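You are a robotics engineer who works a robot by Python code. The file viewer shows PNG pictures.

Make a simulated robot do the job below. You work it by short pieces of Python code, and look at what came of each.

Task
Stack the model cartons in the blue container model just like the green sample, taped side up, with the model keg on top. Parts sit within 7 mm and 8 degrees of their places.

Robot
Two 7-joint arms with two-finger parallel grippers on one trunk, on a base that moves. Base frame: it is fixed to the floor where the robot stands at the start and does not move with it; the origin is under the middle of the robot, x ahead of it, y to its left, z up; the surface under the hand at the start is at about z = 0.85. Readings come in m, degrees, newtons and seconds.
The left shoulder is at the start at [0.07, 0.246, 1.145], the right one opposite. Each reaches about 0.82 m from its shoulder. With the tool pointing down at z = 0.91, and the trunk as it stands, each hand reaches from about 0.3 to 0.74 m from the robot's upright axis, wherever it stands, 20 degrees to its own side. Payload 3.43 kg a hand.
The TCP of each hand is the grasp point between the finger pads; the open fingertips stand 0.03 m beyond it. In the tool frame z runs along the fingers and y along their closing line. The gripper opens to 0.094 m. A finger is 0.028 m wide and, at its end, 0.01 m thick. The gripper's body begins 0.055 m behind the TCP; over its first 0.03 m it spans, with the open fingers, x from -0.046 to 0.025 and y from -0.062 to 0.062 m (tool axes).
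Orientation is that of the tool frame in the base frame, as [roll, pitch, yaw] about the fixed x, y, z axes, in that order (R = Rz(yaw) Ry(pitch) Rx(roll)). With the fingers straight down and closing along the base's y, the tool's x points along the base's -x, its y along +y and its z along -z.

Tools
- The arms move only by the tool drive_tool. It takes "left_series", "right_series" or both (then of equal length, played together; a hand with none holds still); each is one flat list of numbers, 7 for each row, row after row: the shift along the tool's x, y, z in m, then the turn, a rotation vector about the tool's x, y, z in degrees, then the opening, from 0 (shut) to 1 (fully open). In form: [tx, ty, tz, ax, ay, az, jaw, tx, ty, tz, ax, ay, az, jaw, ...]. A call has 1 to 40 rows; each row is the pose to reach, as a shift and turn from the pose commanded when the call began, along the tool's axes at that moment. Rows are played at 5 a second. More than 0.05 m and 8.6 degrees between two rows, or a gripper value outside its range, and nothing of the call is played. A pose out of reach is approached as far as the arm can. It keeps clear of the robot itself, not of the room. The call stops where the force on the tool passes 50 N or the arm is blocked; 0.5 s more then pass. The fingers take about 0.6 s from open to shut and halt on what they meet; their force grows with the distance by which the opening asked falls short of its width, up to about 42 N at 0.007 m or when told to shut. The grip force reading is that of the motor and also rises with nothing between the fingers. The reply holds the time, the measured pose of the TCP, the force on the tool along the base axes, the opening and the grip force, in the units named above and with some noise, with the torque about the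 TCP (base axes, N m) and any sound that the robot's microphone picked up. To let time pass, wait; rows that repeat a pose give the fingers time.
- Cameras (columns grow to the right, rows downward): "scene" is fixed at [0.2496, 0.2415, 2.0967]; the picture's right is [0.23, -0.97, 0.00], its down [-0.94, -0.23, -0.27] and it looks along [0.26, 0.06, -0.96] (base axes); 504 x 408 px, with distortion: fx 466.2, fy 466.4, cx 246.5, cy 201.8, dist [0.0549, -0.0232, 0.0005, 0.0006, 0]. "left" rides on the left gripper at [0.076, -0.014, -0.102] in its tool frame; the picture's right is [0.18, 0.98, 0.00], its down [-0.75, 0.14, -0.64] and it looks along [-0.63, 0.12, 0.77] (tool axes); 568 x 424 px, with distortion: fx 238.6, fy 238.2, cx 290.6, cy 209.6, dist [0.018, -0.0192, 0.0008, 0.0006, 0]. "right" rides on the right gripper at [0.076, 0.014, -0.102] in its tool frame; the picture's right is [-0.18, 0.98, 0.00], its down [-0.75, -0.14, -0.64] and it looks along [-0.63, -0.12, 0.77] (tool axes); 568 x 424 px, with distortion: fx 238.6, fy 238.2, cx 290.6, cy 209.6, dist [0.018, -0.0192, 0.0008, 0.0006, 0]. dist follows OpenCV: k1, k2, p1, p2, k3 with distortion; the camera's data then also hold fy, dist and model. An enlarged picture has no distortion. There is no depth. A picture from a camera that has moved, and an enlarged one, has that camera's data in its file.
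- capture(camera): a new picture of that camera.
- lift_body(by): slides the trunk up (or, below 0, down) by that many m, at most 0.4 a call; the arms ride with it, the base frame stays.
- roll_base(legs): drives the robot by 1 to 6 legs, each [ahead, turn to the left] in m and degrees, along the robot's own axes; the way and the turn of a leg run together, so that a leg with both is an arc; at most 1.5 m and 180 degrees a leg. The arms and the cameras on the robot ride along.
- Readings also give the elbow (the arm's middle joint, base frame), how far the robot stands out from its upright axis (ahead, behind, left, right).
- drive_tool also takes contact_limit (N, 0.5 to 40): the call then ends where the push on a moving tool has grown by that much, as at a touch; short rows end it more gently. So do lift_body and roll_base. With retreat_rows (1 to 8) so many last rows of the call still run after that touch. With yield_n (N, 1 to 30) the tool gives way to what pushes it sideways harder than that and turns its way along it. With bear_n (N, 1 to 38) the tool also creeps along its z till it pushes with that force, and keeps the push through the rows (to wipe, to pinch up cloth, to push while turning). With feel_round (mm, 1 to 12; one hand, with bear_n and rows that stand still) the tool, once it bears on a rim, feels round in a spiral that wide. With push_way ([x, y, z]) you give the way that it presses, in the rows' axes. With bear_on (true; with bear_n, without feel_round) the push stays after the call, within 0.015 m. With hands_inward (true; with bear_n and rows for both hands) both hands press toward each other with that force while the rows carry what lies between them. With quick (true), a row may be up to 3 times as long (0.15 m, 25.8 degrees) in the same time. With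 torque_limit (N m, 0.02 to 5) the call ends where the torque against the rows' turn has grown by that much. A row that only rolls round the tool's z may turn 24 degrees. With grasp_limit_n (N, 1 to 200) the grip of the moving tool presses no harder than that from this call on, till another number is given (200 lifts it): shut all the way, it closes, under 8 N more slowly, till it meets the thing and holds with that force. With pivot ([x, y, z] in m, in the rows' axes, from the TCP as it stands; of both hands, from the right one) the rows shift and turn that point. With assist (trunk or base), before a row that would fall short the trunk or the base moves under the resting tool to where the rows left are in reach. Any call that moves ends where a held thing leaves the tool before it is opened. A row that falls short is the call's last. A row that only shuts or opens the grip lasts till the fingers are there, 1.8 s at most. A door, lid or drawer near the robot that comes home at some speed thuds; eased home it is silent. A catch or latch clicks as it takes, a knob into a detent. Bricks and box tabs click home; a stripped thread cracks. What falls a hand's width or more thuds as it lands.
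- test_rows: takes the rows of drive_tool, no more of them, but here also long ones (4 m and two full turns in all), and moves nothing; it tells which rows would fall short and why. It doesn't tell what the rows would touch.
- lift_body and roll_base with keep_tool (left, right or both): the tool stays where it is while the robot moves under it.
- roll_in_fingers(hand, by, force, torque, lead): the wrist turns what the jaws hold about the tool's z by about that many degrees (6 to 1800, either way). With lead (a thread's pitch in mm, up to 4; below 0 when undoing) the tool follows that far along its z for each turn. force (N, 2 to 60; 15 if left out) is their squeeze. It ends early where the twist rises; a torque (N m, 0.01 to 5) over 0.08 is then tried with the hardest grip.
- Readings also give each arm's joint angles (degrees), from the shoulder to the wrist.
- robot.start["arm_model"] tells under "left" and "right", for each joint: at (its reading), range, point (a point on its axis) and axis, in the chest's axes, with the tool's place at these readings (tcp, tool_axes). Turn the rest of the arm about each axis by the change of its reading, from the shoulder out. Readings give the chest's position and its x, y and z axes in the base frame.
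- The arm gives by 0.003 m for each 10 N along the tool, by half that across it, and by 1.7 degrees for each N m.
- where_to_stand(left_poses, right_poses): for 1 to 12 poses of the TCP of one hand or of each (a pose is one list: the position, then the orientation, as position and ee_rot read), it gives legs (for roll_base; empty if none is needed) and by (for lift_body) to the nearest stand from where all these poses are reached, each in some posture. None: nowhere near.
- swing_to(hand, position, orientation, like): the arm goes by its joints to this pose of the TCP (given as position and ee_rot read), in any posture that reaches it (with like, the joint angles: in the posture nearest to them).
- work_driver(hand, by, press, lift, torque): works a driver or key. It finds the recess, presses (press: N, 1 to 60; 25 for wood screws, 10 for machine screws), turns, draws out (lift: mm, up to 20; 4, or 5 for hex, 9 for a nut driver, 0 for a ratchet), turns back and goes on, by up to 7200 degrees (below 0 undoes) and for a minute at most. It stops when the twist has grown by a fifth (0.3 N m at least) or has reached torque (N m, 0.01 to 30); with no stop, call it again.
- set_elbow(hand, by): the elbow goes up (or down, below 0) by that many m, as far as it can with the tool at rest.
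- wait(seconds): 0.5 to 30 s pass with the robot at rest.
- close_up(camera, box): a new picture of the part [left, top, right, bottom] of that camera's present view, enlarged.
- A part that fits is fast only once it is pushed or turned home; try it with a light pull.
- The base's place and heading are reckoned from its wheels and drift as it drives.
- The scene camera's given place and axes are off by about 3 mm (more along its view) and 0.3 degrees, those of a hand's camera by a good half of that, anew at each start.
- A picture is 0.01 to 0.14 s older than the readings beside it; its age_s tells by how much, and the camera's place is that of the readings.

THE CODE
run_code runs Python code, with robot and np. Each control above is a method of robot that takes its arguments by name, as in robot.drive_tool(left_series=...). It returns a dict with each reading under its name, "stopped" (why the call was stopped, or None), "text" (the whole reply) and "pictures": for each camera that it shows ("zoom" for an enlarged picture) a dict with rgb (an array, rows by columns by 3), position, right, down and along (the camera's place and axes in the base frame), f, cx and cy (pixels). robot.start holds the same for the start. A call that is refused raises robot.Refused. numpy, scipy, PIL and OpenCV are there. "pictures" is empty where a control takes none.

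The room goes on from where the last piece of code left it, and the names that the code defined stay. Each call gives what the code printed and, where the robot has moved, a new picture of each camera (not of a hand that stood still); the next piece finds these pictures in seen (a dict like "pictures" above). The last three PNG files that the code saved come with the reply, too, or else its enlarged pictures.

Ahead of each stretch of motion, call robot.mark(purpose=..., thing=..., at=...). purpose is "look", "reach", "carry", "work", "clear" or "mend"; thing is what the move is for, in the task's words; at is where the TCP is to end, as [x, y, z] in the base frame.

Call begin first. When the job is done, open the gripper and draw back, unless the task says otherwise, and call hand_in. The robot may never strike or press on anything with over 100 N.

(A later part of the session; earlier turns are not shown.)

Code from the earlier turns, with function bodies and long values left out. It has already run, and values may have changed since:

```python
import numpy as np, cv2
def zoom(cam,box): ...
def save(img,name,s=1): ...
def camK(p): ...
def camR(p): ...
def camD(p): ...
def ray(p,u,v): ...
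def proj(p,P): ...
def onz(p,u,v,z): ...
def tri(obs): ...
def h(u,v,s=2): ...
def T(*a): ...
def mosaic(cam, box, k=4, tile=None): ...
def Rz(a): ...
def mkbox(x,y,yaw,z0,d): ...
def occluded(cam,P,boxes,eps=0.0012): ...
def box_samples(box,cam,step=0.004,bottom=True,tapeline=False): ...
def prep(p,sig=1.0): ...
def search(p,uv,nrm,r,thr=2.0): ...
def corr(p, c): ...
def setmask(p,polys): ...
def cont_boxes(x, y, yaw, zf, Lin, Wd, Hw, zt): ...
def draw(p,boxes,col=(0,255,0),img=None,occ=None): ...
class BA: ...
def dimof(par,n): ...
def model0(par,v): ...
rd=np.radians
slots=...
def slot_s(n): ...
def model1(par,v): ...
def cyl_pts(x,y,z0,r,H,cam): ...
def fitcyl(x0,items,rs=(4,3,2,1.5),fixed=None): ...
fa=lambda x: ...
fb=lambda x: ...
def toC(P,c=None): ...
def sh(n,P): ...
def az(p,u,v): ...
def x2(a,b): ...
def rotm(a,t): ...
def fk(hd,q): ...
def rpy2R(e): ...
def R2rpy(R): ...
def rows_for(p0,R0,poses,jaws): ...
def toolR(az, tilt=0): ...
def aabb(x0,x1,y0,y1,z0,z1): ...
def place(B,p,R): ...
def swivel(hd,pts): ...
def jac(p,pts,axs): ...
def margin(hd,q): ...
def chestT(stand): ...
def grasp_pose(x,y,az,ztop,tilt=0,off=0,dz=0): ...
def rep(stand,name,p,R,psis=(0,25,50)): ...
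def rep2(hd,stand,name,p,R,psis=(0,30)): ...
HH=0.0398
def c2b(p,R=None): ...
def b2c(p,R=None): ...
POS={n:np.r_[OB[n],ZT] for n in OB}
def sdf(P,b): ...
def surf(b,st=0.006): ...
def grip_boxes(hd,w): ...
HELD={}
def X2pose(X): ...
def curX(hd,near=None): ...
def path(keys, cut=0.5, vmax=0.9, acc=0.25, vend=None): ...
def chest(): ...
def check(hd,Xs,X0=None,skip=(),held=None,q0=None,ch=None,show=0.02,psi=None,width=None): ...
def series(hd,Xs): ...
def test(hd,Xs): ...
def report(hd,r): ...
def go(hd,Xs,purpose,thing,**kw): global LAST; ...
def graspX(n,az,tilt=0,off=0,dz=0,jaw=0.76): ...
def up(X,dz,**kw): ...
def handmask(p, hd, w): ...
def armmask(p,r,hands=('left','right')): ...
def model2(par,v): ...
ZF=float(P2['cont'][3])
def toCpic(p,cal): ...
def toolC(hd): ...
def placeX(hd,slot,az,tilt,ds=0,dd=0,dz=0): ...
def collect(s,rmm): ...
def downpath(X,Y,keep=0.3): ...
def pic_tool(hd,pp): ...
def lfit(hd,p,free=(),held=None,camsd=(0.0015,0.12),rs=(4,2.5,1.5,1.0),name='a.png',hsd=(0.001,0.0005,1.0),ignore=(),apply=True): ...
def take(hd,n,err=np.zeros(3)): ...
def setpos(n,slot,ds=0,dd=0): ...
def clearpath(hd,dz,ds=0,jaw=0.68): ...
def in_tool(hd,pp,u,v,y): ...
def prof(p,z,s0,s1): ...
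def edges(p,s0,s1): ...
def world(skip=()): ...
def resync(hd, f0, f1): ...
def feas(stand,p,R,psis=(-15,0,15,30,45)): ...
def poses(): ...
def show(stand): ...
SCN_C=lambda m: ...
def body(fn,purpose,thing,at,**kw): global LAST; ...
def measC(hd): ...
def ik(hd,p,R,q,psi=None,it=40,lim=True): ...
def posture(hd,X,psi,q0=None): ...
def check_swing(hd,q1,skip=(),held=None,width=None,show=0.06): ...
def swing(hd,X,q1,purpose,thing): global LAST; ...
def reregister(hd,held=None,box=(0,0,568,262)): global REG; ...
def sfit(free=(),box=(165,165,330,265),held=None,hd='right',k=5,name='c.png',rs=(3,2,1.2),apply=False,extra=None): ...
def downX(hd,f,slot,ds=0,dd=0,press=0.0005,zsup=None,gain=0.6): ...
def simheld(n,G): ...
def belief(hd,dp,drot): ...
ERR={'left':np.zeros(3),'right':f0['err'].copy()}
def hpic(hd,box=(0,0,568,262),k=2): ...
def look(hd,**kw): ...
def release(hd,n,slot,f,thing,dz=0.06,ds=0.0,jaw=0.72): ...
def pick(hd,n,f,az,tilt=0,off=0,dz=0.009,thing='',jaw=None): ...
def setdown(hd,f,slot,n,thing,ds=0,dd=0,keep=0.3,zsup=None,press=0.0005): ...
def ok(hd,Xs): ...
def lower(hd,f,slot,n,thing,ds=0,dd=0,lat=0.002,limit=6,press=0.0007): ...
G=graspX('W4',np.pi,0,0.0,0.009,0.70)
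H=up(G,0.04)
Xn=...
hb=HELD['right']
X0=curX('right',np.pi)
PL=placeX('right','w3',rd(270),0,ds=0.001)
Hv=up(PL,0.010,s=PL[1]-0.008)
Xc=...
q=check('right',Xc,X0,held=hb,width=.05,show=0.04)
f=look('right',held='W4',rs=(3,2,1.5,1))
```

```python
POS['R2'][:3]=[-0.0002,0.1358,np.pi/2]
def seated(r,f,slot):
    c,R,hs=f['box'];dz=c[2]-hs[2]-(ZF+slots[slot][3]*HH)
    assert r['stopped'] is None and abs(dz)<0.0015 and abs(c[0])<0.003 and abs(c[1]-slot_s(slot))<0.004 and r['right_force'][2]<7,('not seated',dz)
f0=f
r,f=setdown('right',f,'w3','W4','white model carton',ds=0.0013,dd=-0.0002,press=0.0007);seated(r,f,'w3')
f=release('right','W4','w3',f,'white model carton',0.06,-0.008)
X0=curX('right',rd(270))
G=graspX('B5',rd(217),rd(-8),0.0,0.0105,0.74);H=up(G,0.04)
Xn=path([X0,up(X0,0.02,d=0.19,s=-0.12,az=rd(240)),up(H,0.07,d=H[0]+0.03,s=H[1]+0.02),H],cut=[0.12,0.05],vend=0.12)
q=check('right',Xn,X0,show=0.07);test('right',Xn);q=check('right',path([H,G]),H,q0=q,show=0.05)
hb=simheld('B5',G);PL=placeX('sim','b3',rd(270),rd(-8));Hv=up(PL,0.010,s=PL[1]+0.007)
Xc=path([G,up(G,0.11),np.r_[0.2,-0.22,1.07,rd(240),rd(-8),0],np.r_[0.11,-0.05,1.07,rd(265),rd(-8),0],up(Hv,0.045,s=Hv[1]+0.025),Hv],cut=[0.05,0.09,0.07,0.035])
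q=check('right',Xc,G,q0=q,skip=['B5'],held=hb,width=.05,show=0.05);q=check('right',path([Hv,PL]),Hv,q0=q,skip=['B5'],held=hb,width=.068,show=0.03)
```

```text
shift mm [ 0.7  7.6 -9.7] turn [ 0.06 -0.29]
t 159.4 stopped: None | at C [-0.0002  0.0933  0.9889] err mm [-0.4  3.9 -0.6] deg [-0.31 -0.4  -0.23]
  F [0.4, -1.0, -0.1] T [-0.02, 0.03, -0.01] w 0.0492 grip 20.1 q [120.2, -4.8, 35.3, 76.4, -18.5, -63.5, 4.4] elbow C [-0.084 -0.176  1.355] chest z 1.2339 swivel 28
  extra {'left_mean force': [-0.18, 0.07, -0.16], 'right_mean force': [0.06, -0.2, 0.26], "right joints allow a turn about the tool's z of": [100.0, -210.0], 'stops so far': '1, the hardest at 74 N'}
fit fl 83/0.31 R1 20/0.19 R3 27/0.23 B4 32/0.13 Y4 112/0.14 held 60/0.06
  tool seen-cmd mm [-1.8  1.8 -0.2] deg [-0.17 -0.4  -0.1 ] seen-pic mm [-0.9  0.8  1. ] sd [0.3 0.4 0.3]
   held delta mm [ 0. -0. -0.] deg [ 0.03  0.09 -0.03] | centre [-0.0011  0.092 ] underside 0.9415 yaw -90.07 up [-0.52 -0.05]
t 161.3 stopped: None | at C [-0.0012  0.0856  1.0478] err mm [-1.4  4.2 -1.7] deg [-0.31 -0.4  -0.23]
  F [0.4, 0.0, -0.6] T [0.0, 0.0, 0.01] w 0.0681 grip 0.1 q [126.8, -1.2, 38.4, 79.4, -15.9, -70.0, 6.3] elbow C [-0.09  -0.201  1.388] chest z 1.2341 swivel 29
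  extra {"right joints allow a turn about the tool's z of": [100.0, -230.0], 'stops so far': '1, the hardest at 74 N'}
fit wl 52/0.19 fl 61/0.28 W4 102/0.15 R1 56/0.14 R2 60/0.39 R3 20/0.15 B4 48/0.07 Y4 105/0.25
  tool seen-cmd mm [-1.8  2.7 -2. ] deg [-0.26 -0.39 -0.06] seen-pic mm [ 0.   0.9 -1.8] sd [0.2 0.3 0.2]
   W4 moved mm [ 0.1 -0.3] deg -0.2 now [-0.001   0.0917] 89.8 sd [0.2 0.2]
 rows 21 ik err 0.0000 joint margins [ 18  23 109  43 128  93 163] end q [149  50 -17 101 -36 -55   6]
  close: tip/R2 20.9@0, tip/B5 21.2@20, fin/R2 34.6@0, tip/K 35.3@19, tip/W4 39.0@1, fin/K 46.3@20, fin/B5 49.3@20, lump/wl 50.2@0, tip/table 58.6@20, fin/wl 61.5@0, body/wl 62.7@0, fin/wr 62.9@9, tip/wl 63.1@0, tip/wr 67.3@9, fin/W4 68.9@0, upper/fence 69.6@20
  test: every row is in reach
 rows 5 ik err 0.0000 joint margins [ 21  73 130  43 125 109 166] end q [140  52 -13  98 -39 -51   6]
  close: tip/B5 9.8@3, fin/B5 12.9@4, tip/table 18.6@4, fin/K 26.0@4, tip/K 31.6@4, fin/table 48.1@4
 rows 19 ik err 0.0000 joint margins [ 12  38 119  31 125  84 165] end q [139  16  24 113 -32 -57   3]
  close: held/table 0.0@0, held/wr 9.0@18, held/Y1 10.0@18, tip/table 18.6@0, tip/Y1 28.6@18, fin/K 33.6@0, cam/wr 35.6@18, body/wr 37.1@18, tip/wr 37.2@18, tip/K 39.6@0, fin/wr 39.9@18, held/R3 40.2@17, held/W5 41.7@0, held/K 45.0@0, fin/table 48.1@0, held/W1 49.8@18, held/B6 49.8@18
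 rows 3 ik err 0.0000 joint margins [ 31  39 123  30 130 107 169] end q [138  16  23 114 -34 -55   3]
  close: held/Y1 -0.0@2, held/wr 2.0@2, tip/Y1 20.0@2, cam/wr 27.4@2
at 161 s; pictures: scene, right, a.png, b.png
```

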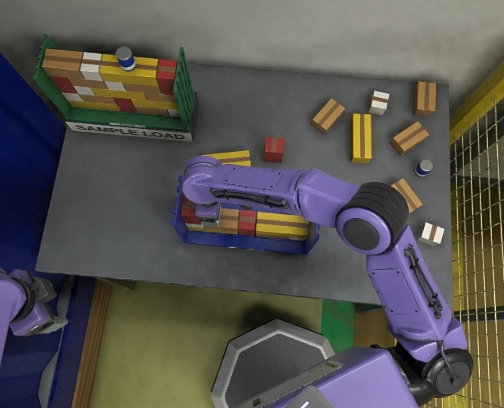

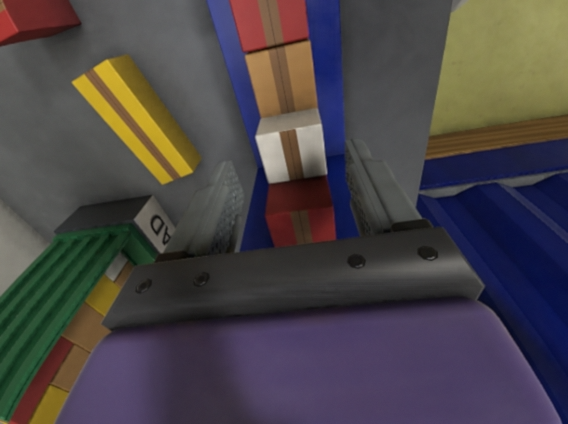

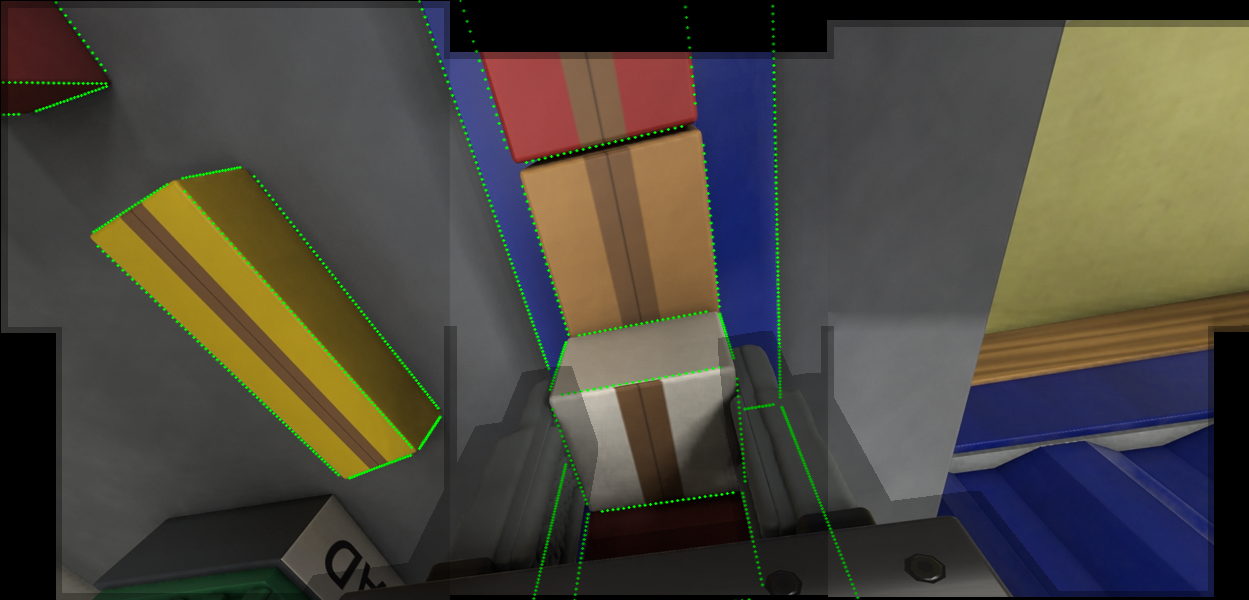

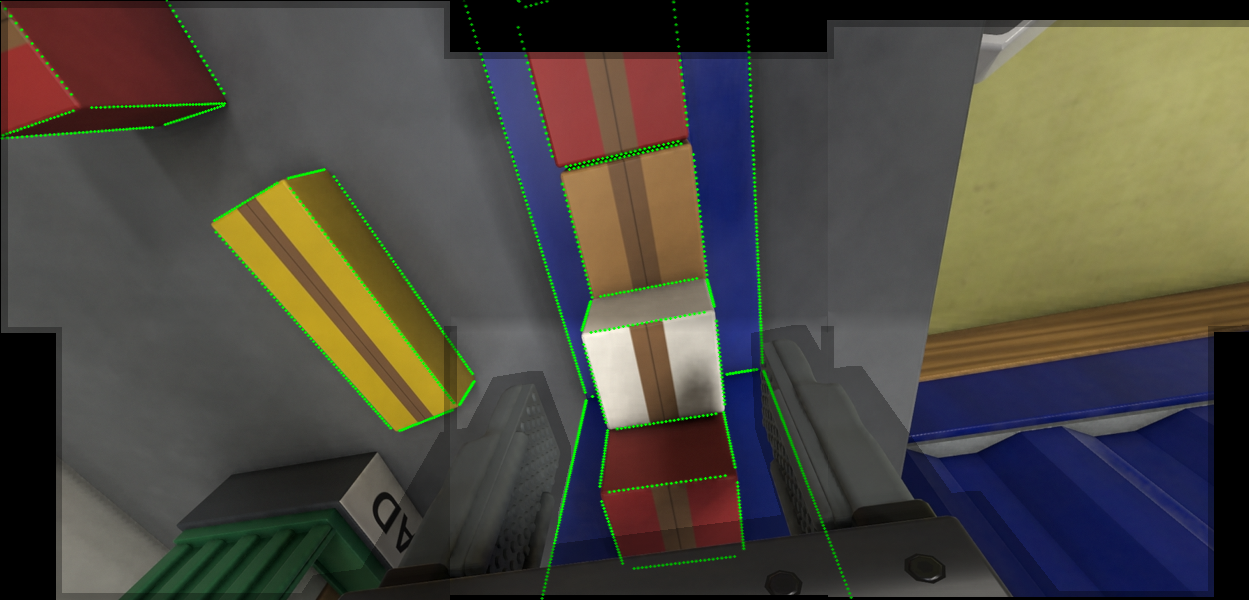

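```python
r=go('right',Xn,'reach','brown model carton');ERR['right']=np.array([0.0,0.0005,0.0])
f=look('right',free=['B5'],rs=(6,4,2.5,1.5,1))
```

```text
t 165.6 stopped: None | at C [ 0.1188 -0.4104  0.9398] err mm [-2.2  2.7 -0.2] deg [-0.02 -0.14  0.  ]
  F [-0.4, -1.1, 0.0] T [0.0, 0.03, 0.01] w 0.069 grip 0.0 q [149.2, 48.7, -17.2, 101.8, -35.7, -54.2, 6.4] elbow C [-0.072 -0.478  1.38 ] chest z 1.2339 swivel 29
  extra {"right joints allow a turn about the tool's z of": [230.0, -200.0], 'stops so far': '1, the hardest at 74 N'}
fit W5 8/0.18 B5 129/0.09
  tool seen-cmd mm [-0.1  0.3  1.2] deg [-0.12 -0.17 -0.16] seen-pic mm [-0.1 -0.2  1.2] sd [1.4 1.3 0.9]
   B5 moved mm [ 0.8 -0.3] deg -0.2 now [ 0.1201 -0.4149] 36.6 sd [1.9 0.7]
at 166 s; pictures: scene, right, a.png
```

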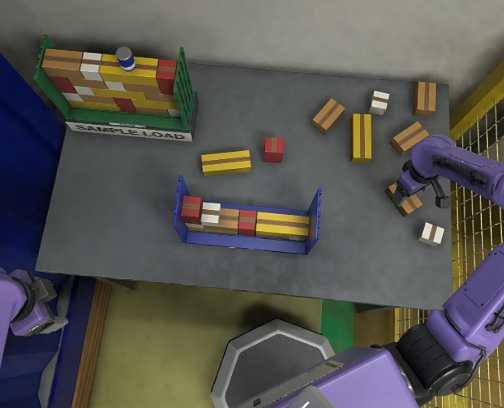

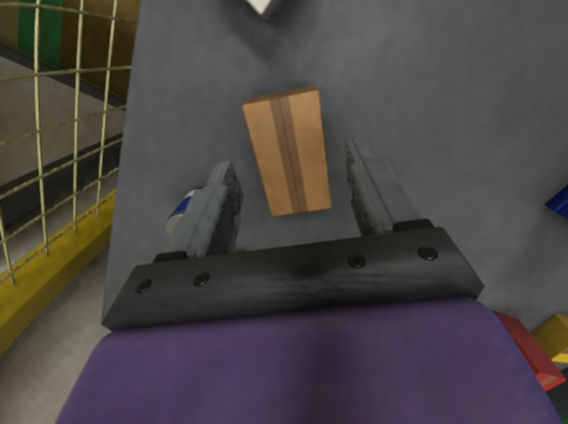

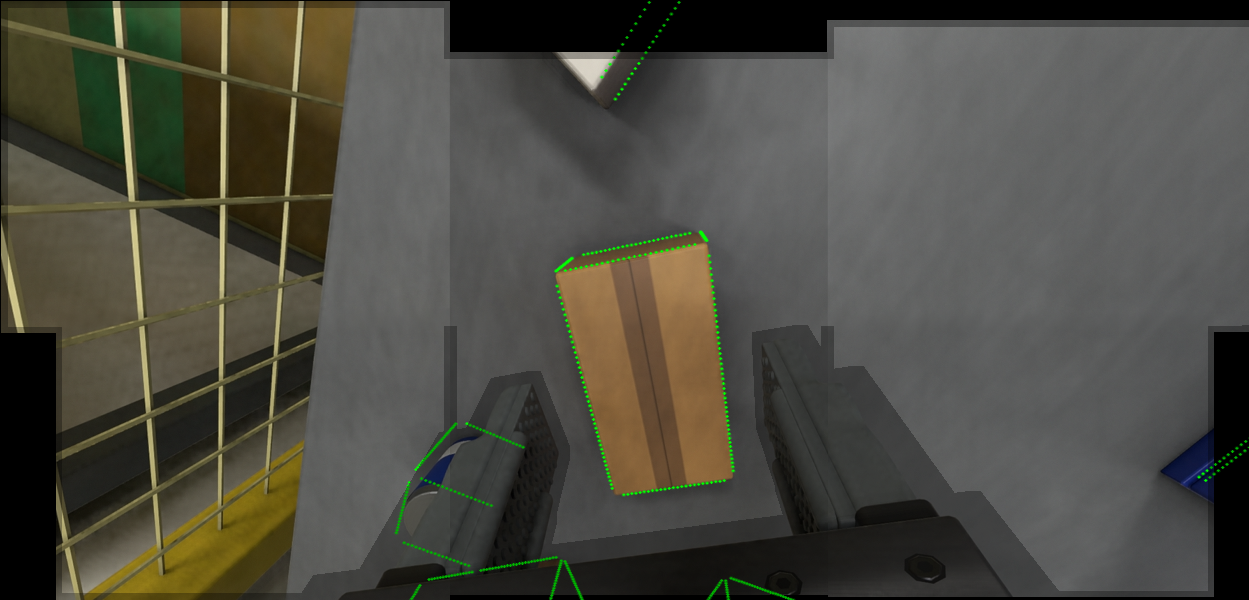

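```python
f=pick('right','B5',f,rd(217),rd(-8),0.0,0.0105,'brown model carton')
hb=HELD['right'];X0=curX('right',rd(217));PL=placeX('right','b3',rd(270),rd(-8));Hv=up(PL,0.011,s=PL[1]+0.007)
Xc=path([X0,up(X0,0.11),np.r_[0.2,-0.22,1.07,rd(240),rd(-8),0],np.r_[0.11,-0.05,1.07,rd(265),rd(-8),0],up(Hv,0.045,s=Hv[1]+0.025),Hv],cut=[0.05,0.09,0.07,0.035],vend=0.1)
q=check('right',Xc,X0,held=hb,width=.05,show=0.04);ok('right',Xc)
r=go('right',Xc,'carry','brown model carton');ERR['right']=np.array([-0.001,0.001,-0.0005])
f=look('right',held='B5',rs=(3,2,1.5,1));sp=sfit(['W4'],held=f['box'])
```

```text
t 169.7 stopped: None | at C [ 0.1201 -0.4113  0.9001] err mm [-1.9  2.5  1.3] deg [ 0.06 -0.08 -0.16]
  F [0.2, -0.1, -0.2] T [0.02, 0.0, 0.02] w 0.0491 grip 20.1 q [139.7, 51.0, -12.6, 98.1, -38.8, -49.7, 6.3] elbow C [-0.05  -0.472  1.349] chest z 1.2343 swivel 28
  extra {'left_mean force': [0.02, -0.14, -0.08], 'right_mean force': [-0.07, 0.09, -0.25], "right joints allow a turn about the tool's z of": [230.0, -200.0], 'stops so far': '1, the hardest at 74 N'}
fit held 74/0.12
  tool seen-cmd mm [-0.1  0.3  1.2] deg [-0.01 -0.14 -0.29] seen-pic mm [-0.  0. -0.] sd [2. 2. 2.]
   held delta mm [0.5 0.5 0.2] deg [0.09 0.11 0.07] | centre [ 0.12   -0.4156] underside 0.8499 yaw -143.63 up [-0.29  0.01]
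 rows 22 ik err 0.0000 joint margins [ 13  38 119  31 125  84 166] end q [139  16  24 113 -31 -57   3]
  close: held/table -1.2@0, held/wr 8.9@21, held/Y1 10.9@21, tip/table 17.4@0, tip/Y1 29.5@21, fin/K 32.4@0, cam/wr 36.4@21, body/wr 37.7@21, tip/wr 37.7@21, tip/K 38.5@0
t 174.2 stopped: None | at C [-0.0011 -0.1007  1.0014] err mm [-0.5  2.1 -0.9] deg [-0.1  -0.4  -0.21]
  F [0.5, -0.3, -0.4] T [-0.01, 0.02, -0.01] w 0.0491 grip 20.1 q [139.1, 14.9, 24.0, 112.8, -31.3, -56.3, 3.7] elbow C [-0.075 -0.296  1.433] chest z 1.2343 swivel 27
  extra {"right joints allow a turn about the tool's z of": [130.0, -210.0], 'stops so far': '1, the hardest at 74 N'}
fit wr 37/0.10 fl 7/0.54 R1 99/0.19 B1 14/0.17 Y2 7/0.17 Y4 9/0.14 held 16/0.14
  tool seen-cmd mm [-1.6  0.9 -1. ] deg [-0.08 -0.38 -0.05] seen-pic mm [-0.6 -0.1 -0.5] sd [0.6 0.3 0.4]
   held delta mm [-0.   0.   0.2] deg [ 0.15 -0.3  -0.2 ] | centre [-0.0014 -0.1046] underside 0.9514 yaw -90.19 up [-0.61  0.27]
scene fit wl 102/0.27 wr 53/0.21 fl 31/0.41 W1 4/0.56 W3 19/0.28 W4 75/0.11 R1 18/0.16 R2 72/0.18 R3 32/0.12 B4 50/0.23 B6 10/0.26 Y1 68/0.11 Y3 15/0.36 Y4 79/0.22 held 17/0.16
   W4 moved mm [0.2 0.1] deg 0.5 now [-0.0008  0.0918] sd [0.2 0.1]
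   held off by mm [0.5 0.3] deg 0.30 sd [0.4 0.4]
at 174 s; pictures: scene, right, b.png, a.png, c.png
```

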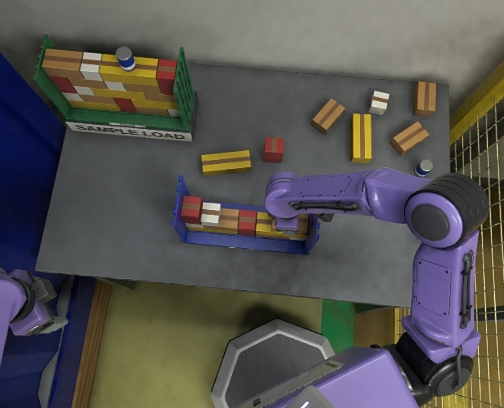

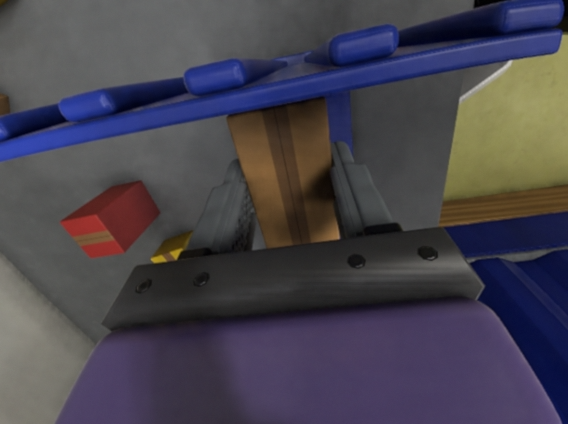

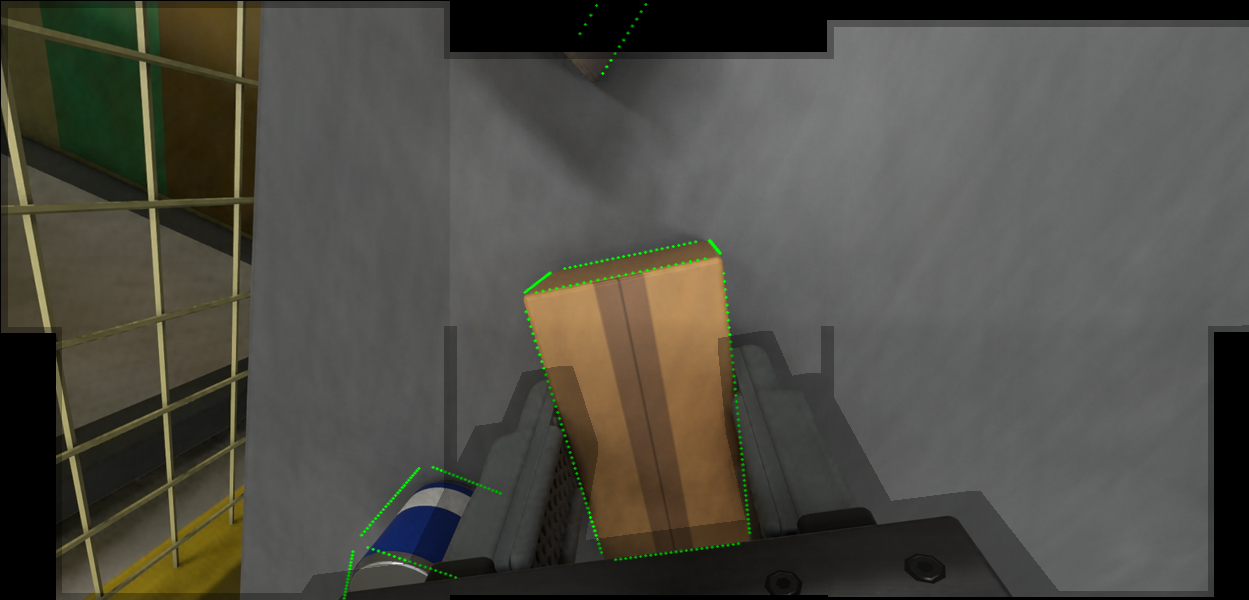

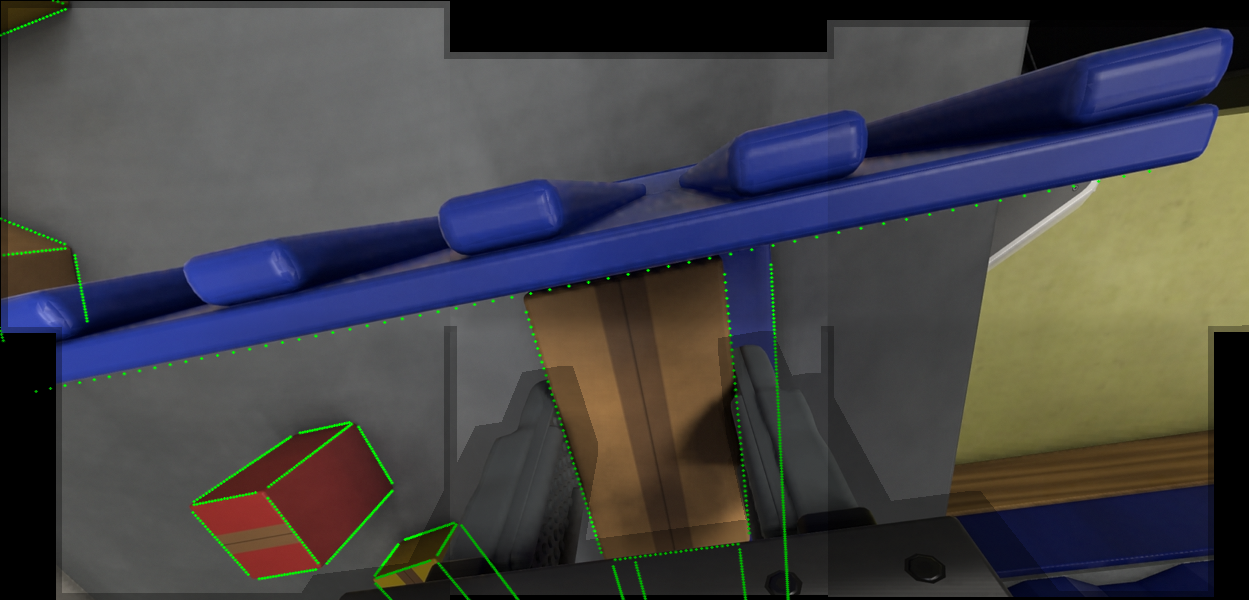

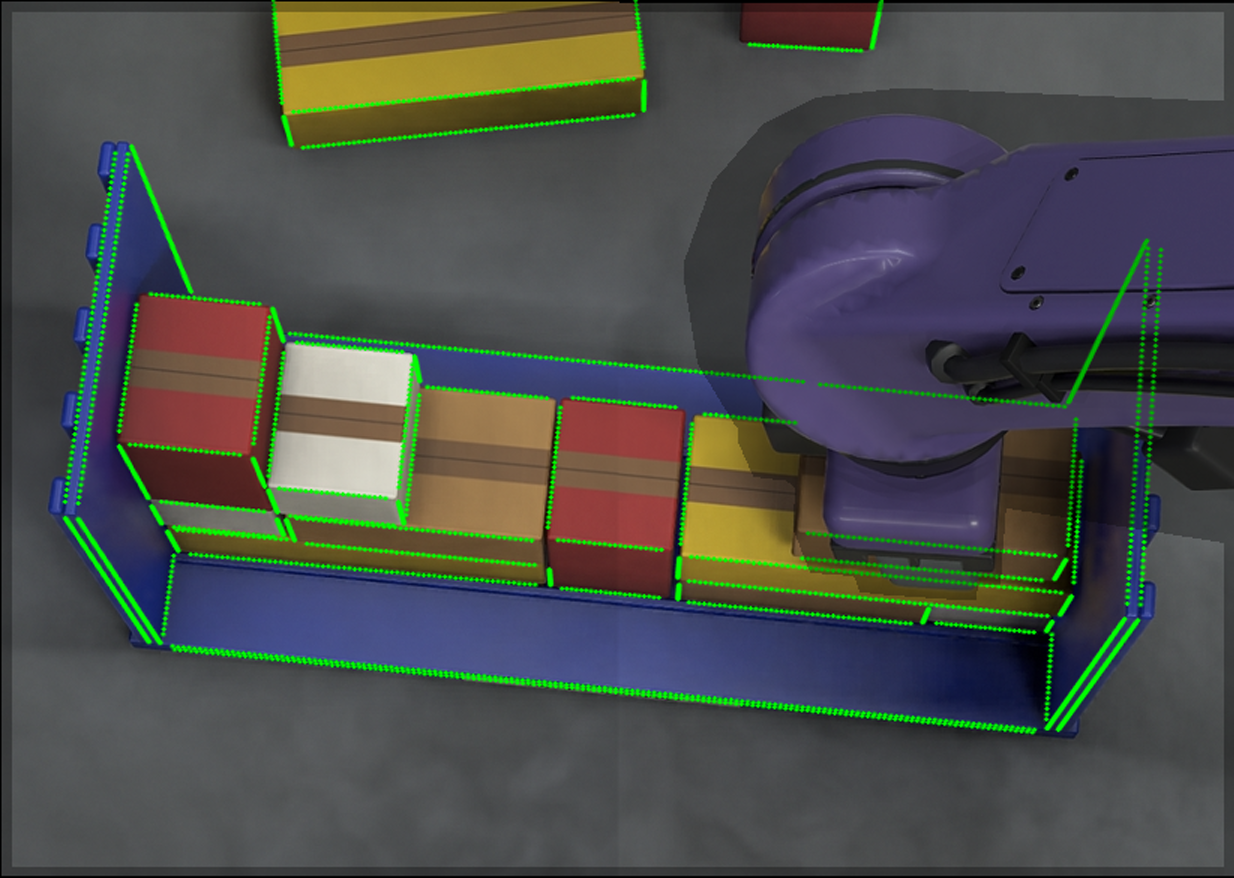

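```python
POS['W4'][:3]=[-0.0009,0.0918,np.pi/2]
f['box']=(f['box'][0]+[0.0003,0.0002,0],*f['box'][1:]);f0=f
r,f=setdown('right',f,'b3','B5','brown model carton',ds=-0.0007,dd=-0.0004,press=0.0007);seated(r,f,'b3')
f=release('right','B5','b3',f,'brown model carton',0.055,0.008)
X0=curX('right',rd(270))
G=graspX('Y2',np.pi,0,0.003,0.009,0.72);H=up(G,0.04)
Xn=path([X0,up(X0,0.01,d=0.17,s=-0.10,az=rd(235),tilt=0),up(H,0.07,d=H[0]-0.01,s=H[1]+0.02),H],cut=[0.1,0.05],vend=0.12)
q=check('right',Xn,X0,show=0.04);test('right',Xn);q=check('right',path([H,G]),H,q0=q,show=0.04)
hb=simheld('Y2',G);PL=placeX('sim','y3',rd(270),0);Hv=up(PL,0.048)
Xc=path([G,up(G,0.13),np.r_[0.16,-0.06,1.09,rd(245),0,0],up(Hv,0.05),Hv],cut=[0.06,0.1,0.04])
q=check('right',Xc,G,q0=q,skip=['Y2'],held=hb,width=.05,show=0.04)
```

```text
shift mm [  0.7  -8.9 -10.9] turn [0.11 0.16]
t 175.9 stopped: None | at C [ 0.0002 -0.1092  0.9905] err mm [ 0.1  2.4 -0.9] deg [-0.06 -0.2  -0.26]
  F [0.0, 0.4, 3.0] T [0.06, 0.07, -0.04] w 0.0491 grip 19.9 q [138.3, 15.5, 22.6, 113.7, -33.2, -54.0, 3.0] elbow C [-0.073 -0.296  1.426] chest z 1.2344 swivel 26
  extra {'left_mean force': [-0.41, 0.15, -0.2], 'right_mean force': [0.25, 0.58, 1.18], "right joints allow a turn about the tool's z of": [140.0, -210.0], 'stops so far': '1, the hardest at 74 N'}
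fit wr 29/0.08 R1 57/0.18 B1 20/0.14 Y2 8/0.11 Y4 3/0.32 held 4/0.01
  tool seen-cmd mm [-1.9  1.1 -0. ] deg [-0.03 -0.19 -0.18] seen-pic mm [-0.3  0.2  0.9] sd [0.6 0.2 0.5]
   held delta mm [-0.  0.  0.] deg [-0.01  0.   -0.02] | centre [-0.0011 -0.1132] underside 0.9414 yaw -90.22 up [-0.43  0.05]
t 177.8 stopped: None | at C [-0.0015 -0.1004  1.0447] err mm [-1.7  3.3 -1.7] deg [-0.06 -0.2  -0.26]
  F [-0.8, -0.8, 0.6] T [0.01, 0.01, 0.0] w 0.0673 grip 0.0 q [144.8, 17.3, 25.5, 113.5, -26.1, -63.0, 3.2] elbow C [-0.091 -0.318  1.448] chest z 1.2341 swivel 28
  extra {"right joints allow a turn about the tool's z of": [140.0, -240.0], 'stops so far': '1, the hardest at 74 N'}
fit wr 39/0.10 fl 59/0.29 R1 99/0.17 R3 18/0.12 B1 62/0.27 B5 70/0.14 Y1 30/0.29 Y2 35/0.25
  tool seen-cmd mm [-2.8  1.7 -1.7] deg [-0.06 -0.16 -0.13] seen-pic mm [-0.9  0.6 -1.7] sd [0.4 0.3 0.2]
   B5 moved mm [0.5 0.1] deg 0.0 now [-0.0006 -0.1131] 90.0 sd [0.2 0.3]
 rows 19 ik err 0.0000 joint margins [ 25  41 122  30 138  96 140] end q [112  33   6  56  -3 -64  29]
  close: tip/Y2 21.0@18, tip/B5 34.3@1, tip/wr 34.8@2, fin/wr 36.7@2
  test: every row is in reach
 rows 5 ik err 0.0000 joint margins [ 58  55 139  50 161 100 143] end q [105  32   8  52  -3 -62  27]
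  close: tip/Y2 8.8@2, fin/Y2 12.6@4, tip/table 18.8@4, fin/B3 35.3@4, fin/B1 39.8@4
 rows 20 ik err 0.0000 joint margins [ 30  33 114  44 141  91 140] end q [136  10  32 100 -23 -59   2]
  close: held/table 0.0@0, held/B5 8.6@19, held/W4 9.0@19, tip/table 18.8@0, held/W2 26.0@0, held/B1 26.7@0
at 178 s; pictures: scene, right, a.png, b.png
```

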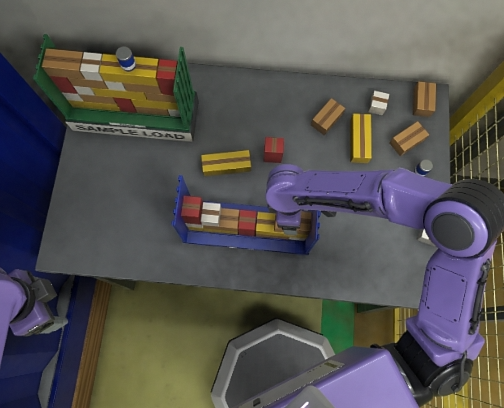

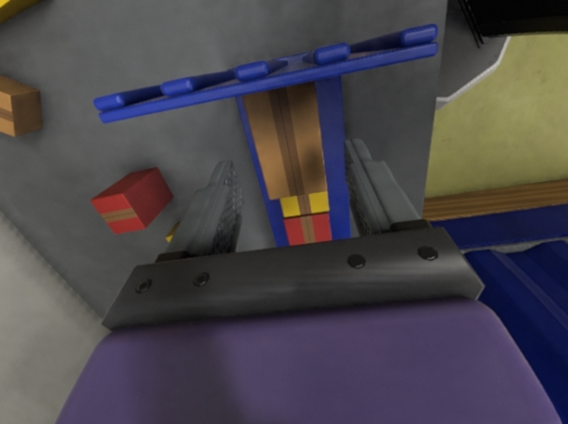

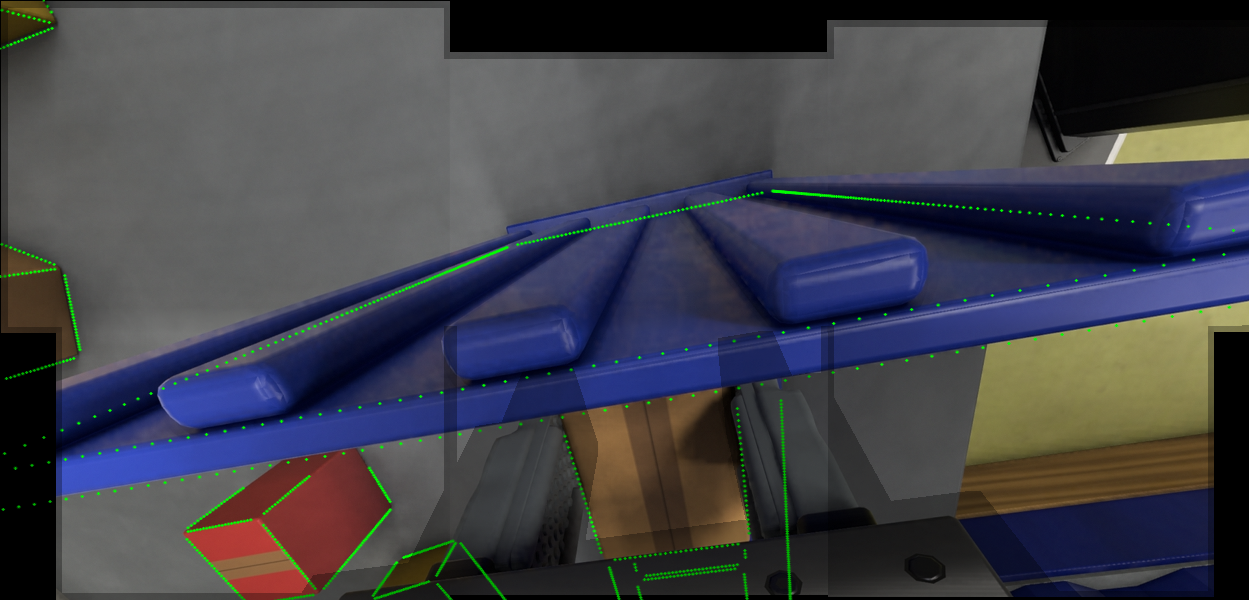

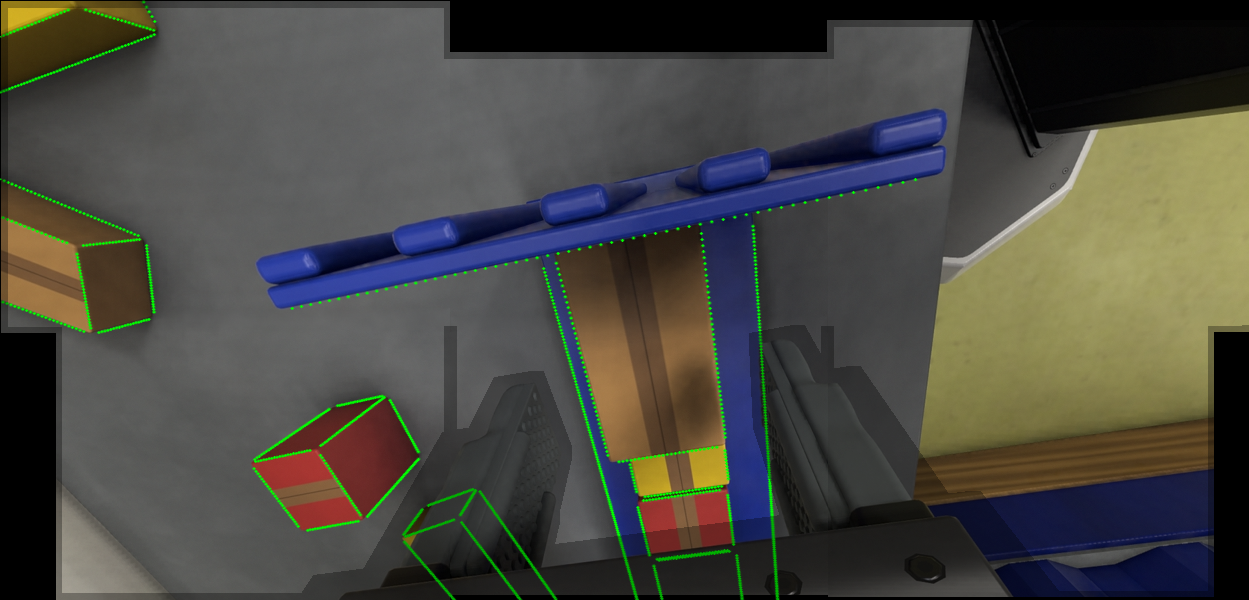

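```python
r=go('right',Xn,'reach','yellow model carton');ERR['right']=np.array([0.0,0.0,0.0])
f=look('right',free=['Y2'],rs=(6,4,2.5,1.5,1))
```

```text
t 181.8 stopped: None | at C [ 0.2805 -0.2934  0.9402] err mm [-0.   0.8  1.7] deg [ 0.   -0.1  -0.07]
  F [-0.1, 0.6, -0.5] T [-0.04, -0.01, 0.01] w 0.0673 grip 0.0 q [112.6, 32.0, 4.7, 56.9, -2.7, -63.8, 29.3] elbow C [-0.001 -0.356  1.304] chest z 1.2338 swivel 16
  extra {"right joints allow a turn about the tool's z of": [160.0, -220.0], 'stops so far': '1, the hardest at 74 N'}
fit W2 6/0.43 B1 86/0.13 B2 11/0.09 B3 122/0.11 Y2 161/0.08
  tool seen-cmd mm [ 0.6 -0.7  1.9] deg [ 0.08 -0.03  0.14] seen-pic mm [ 0.6 -0.7  1.9] sd [0.5 0.4 0.1]
   Y2 moved mm [-0.1 -0. ] deg -0.1 now [ 0.2835 -0.2942] 2.5 sd [0.1 0.2]
at 182 s; pictures: scene, right, a.png
```

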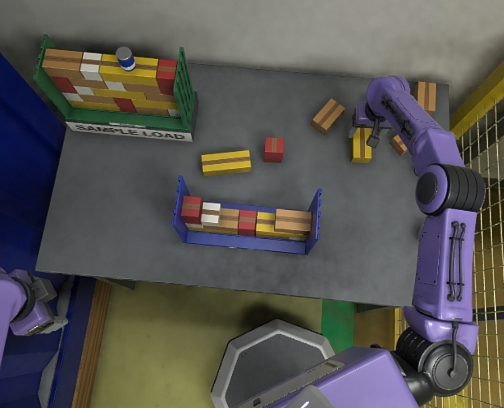

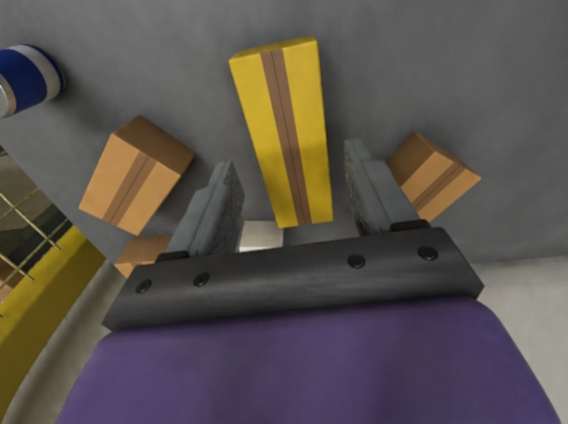

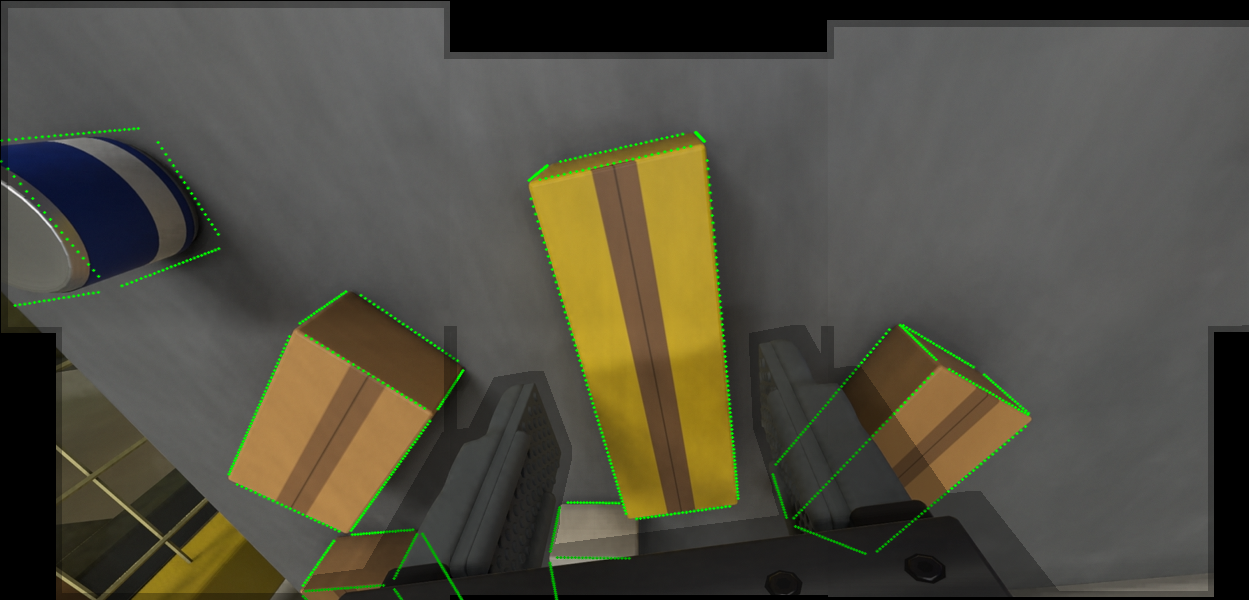

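```python
f=pick('right','Y2',f,np.pi,0,0.002,0.0095,'yellow model carton')
hb=HELD['right'];X0=curX('right',np.pi);PL=placeX('right','y3',rd(270),0,ds=0.0005);Hv=up(PL,0.049)
Xc=path([X0,up(X0,0.13),np.r_[0.16,-0.06,1.10,rd(245),0,0],up(Hv,0.05),Hv],cut=[0.06,0.1,0.04],vend=0.1)
q=check('right',Xc,X0,held=hb,width=.05,show=0.04);ok('right',Xc)
r=go('right',Xc,'carry','yellow model carton');ERR['right']=np.array([-0.0015,0.0012,-0.0005])
f=look('right',held='Y2',rs=(3,2,1.5,1));sp=sfit([],held=f['box'])
```

```text
t 186.2 stopped: None | at C [ 0.28   -0.2926  0.9006] err mm [-0.8  0.9  3.4] deg [-0.1  -0.1   0.08]
  F [-0.5, -0.5, 1.1] T [0.01, 0.05, 0.01] w 0.0494 grip 20.9 q [105.2, 31.4, 6.6, 52.4, -1.9, -61.2, 27.3] elbow C [ 0.001 -0.344  1.272] chest z 1.2338 swivel 15
  extra {'left_mean force': [0.03, -0.03, -0.1], 'right_mean force': [-0.07, 0.01, -0.02], "right joints allow a turn about the tool's z of": [160.0, -220.0], 'stops so far': '1, the hardest at 74 N'}
fit B1 89/0.16 B3 119/0.16 held 86/0.14
  tool seen-cmd mm [ 0.8 -0.9  2.3] deg [-0.01 -0.01  0.21] seen-pic mm [ 0.1 -0.1  0.4] sd [0.4 0.4 0.1]
   held delta mm [ 0.1  0.4 -0.3] deg [ 0.18  0.08 -0.08] | centre [ 0.2835 -0.2947] underside 0.8499 yaw -177.42 up [-0.1   0.18]
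 rows 22 ik err 0.0000 joint margins [ 29  32 114  44 143  90 141] end q [136   9  32 100 -21 -59   1]
  close: held/table -2.3@0, held/B5 9.6@21, held/W4 9.8@21, tip/table 17.4@0, held/W2 26.8@0, held/B1 27.0@0
t 190.8 stopped: None | at C [-0.0015  0.0009  1.0382] err mm [-1.2  2.3 -1.6] deg [-0.   -0.3  -0.07]
  F [0.1, 1.4, -0.4] T [0.01, -0.01, -0.01] w 0.0495 grip 20.7 q [135.9, 8.6, 32.6, 99.6, -21.8, -58.7, 2.4] elbow C [-0.085 -0.258  1.424] chest z 1.234 swivel 28
  extra {"right joints allow a turn about the tool's z of": [120.0, -240.0], 'stops so far': '1, the hardest at 74 N'}
fit fl 35/0.16 R1 76/0.13 B5 26/0.15 Y1 3/0.49 Y4 83/0.18 held 86/0.14
  tool seen-cmd mm [-2.1  2.  -1.4] deg [ 0.07 -0.28 -0.01] seen-pic mm [-0.6  0.8 -0.9] sd [0.4 0.4 0.3]
   held delta mm [ 0. -0.  0.] deg [ 0.33 -0.03 -0.04] | centre [-0.002   0.0025] underside 0.9888 yaw -90.14 up [-0.79 -0.12]
scene fit wl 103/0.29 wr 52/0.32 fl 8/0.53 W1 4/0.46 W3 19/0.26 W4 49/0.07 R1 6/0.15 R2 74/0.15 R3 7/0.14 B4 41/0.21 B5 43/0.31 B6 10/0.18 Y1 65/0.23 Y3 15/0.34 Y4 36/0.59 held 50/0.14
   held off by mm [0.2 0.2] deg 0.08 sd [0.2 0.2]
at 191 s; pictures: scene, right, b.png, a.png, c.png
```

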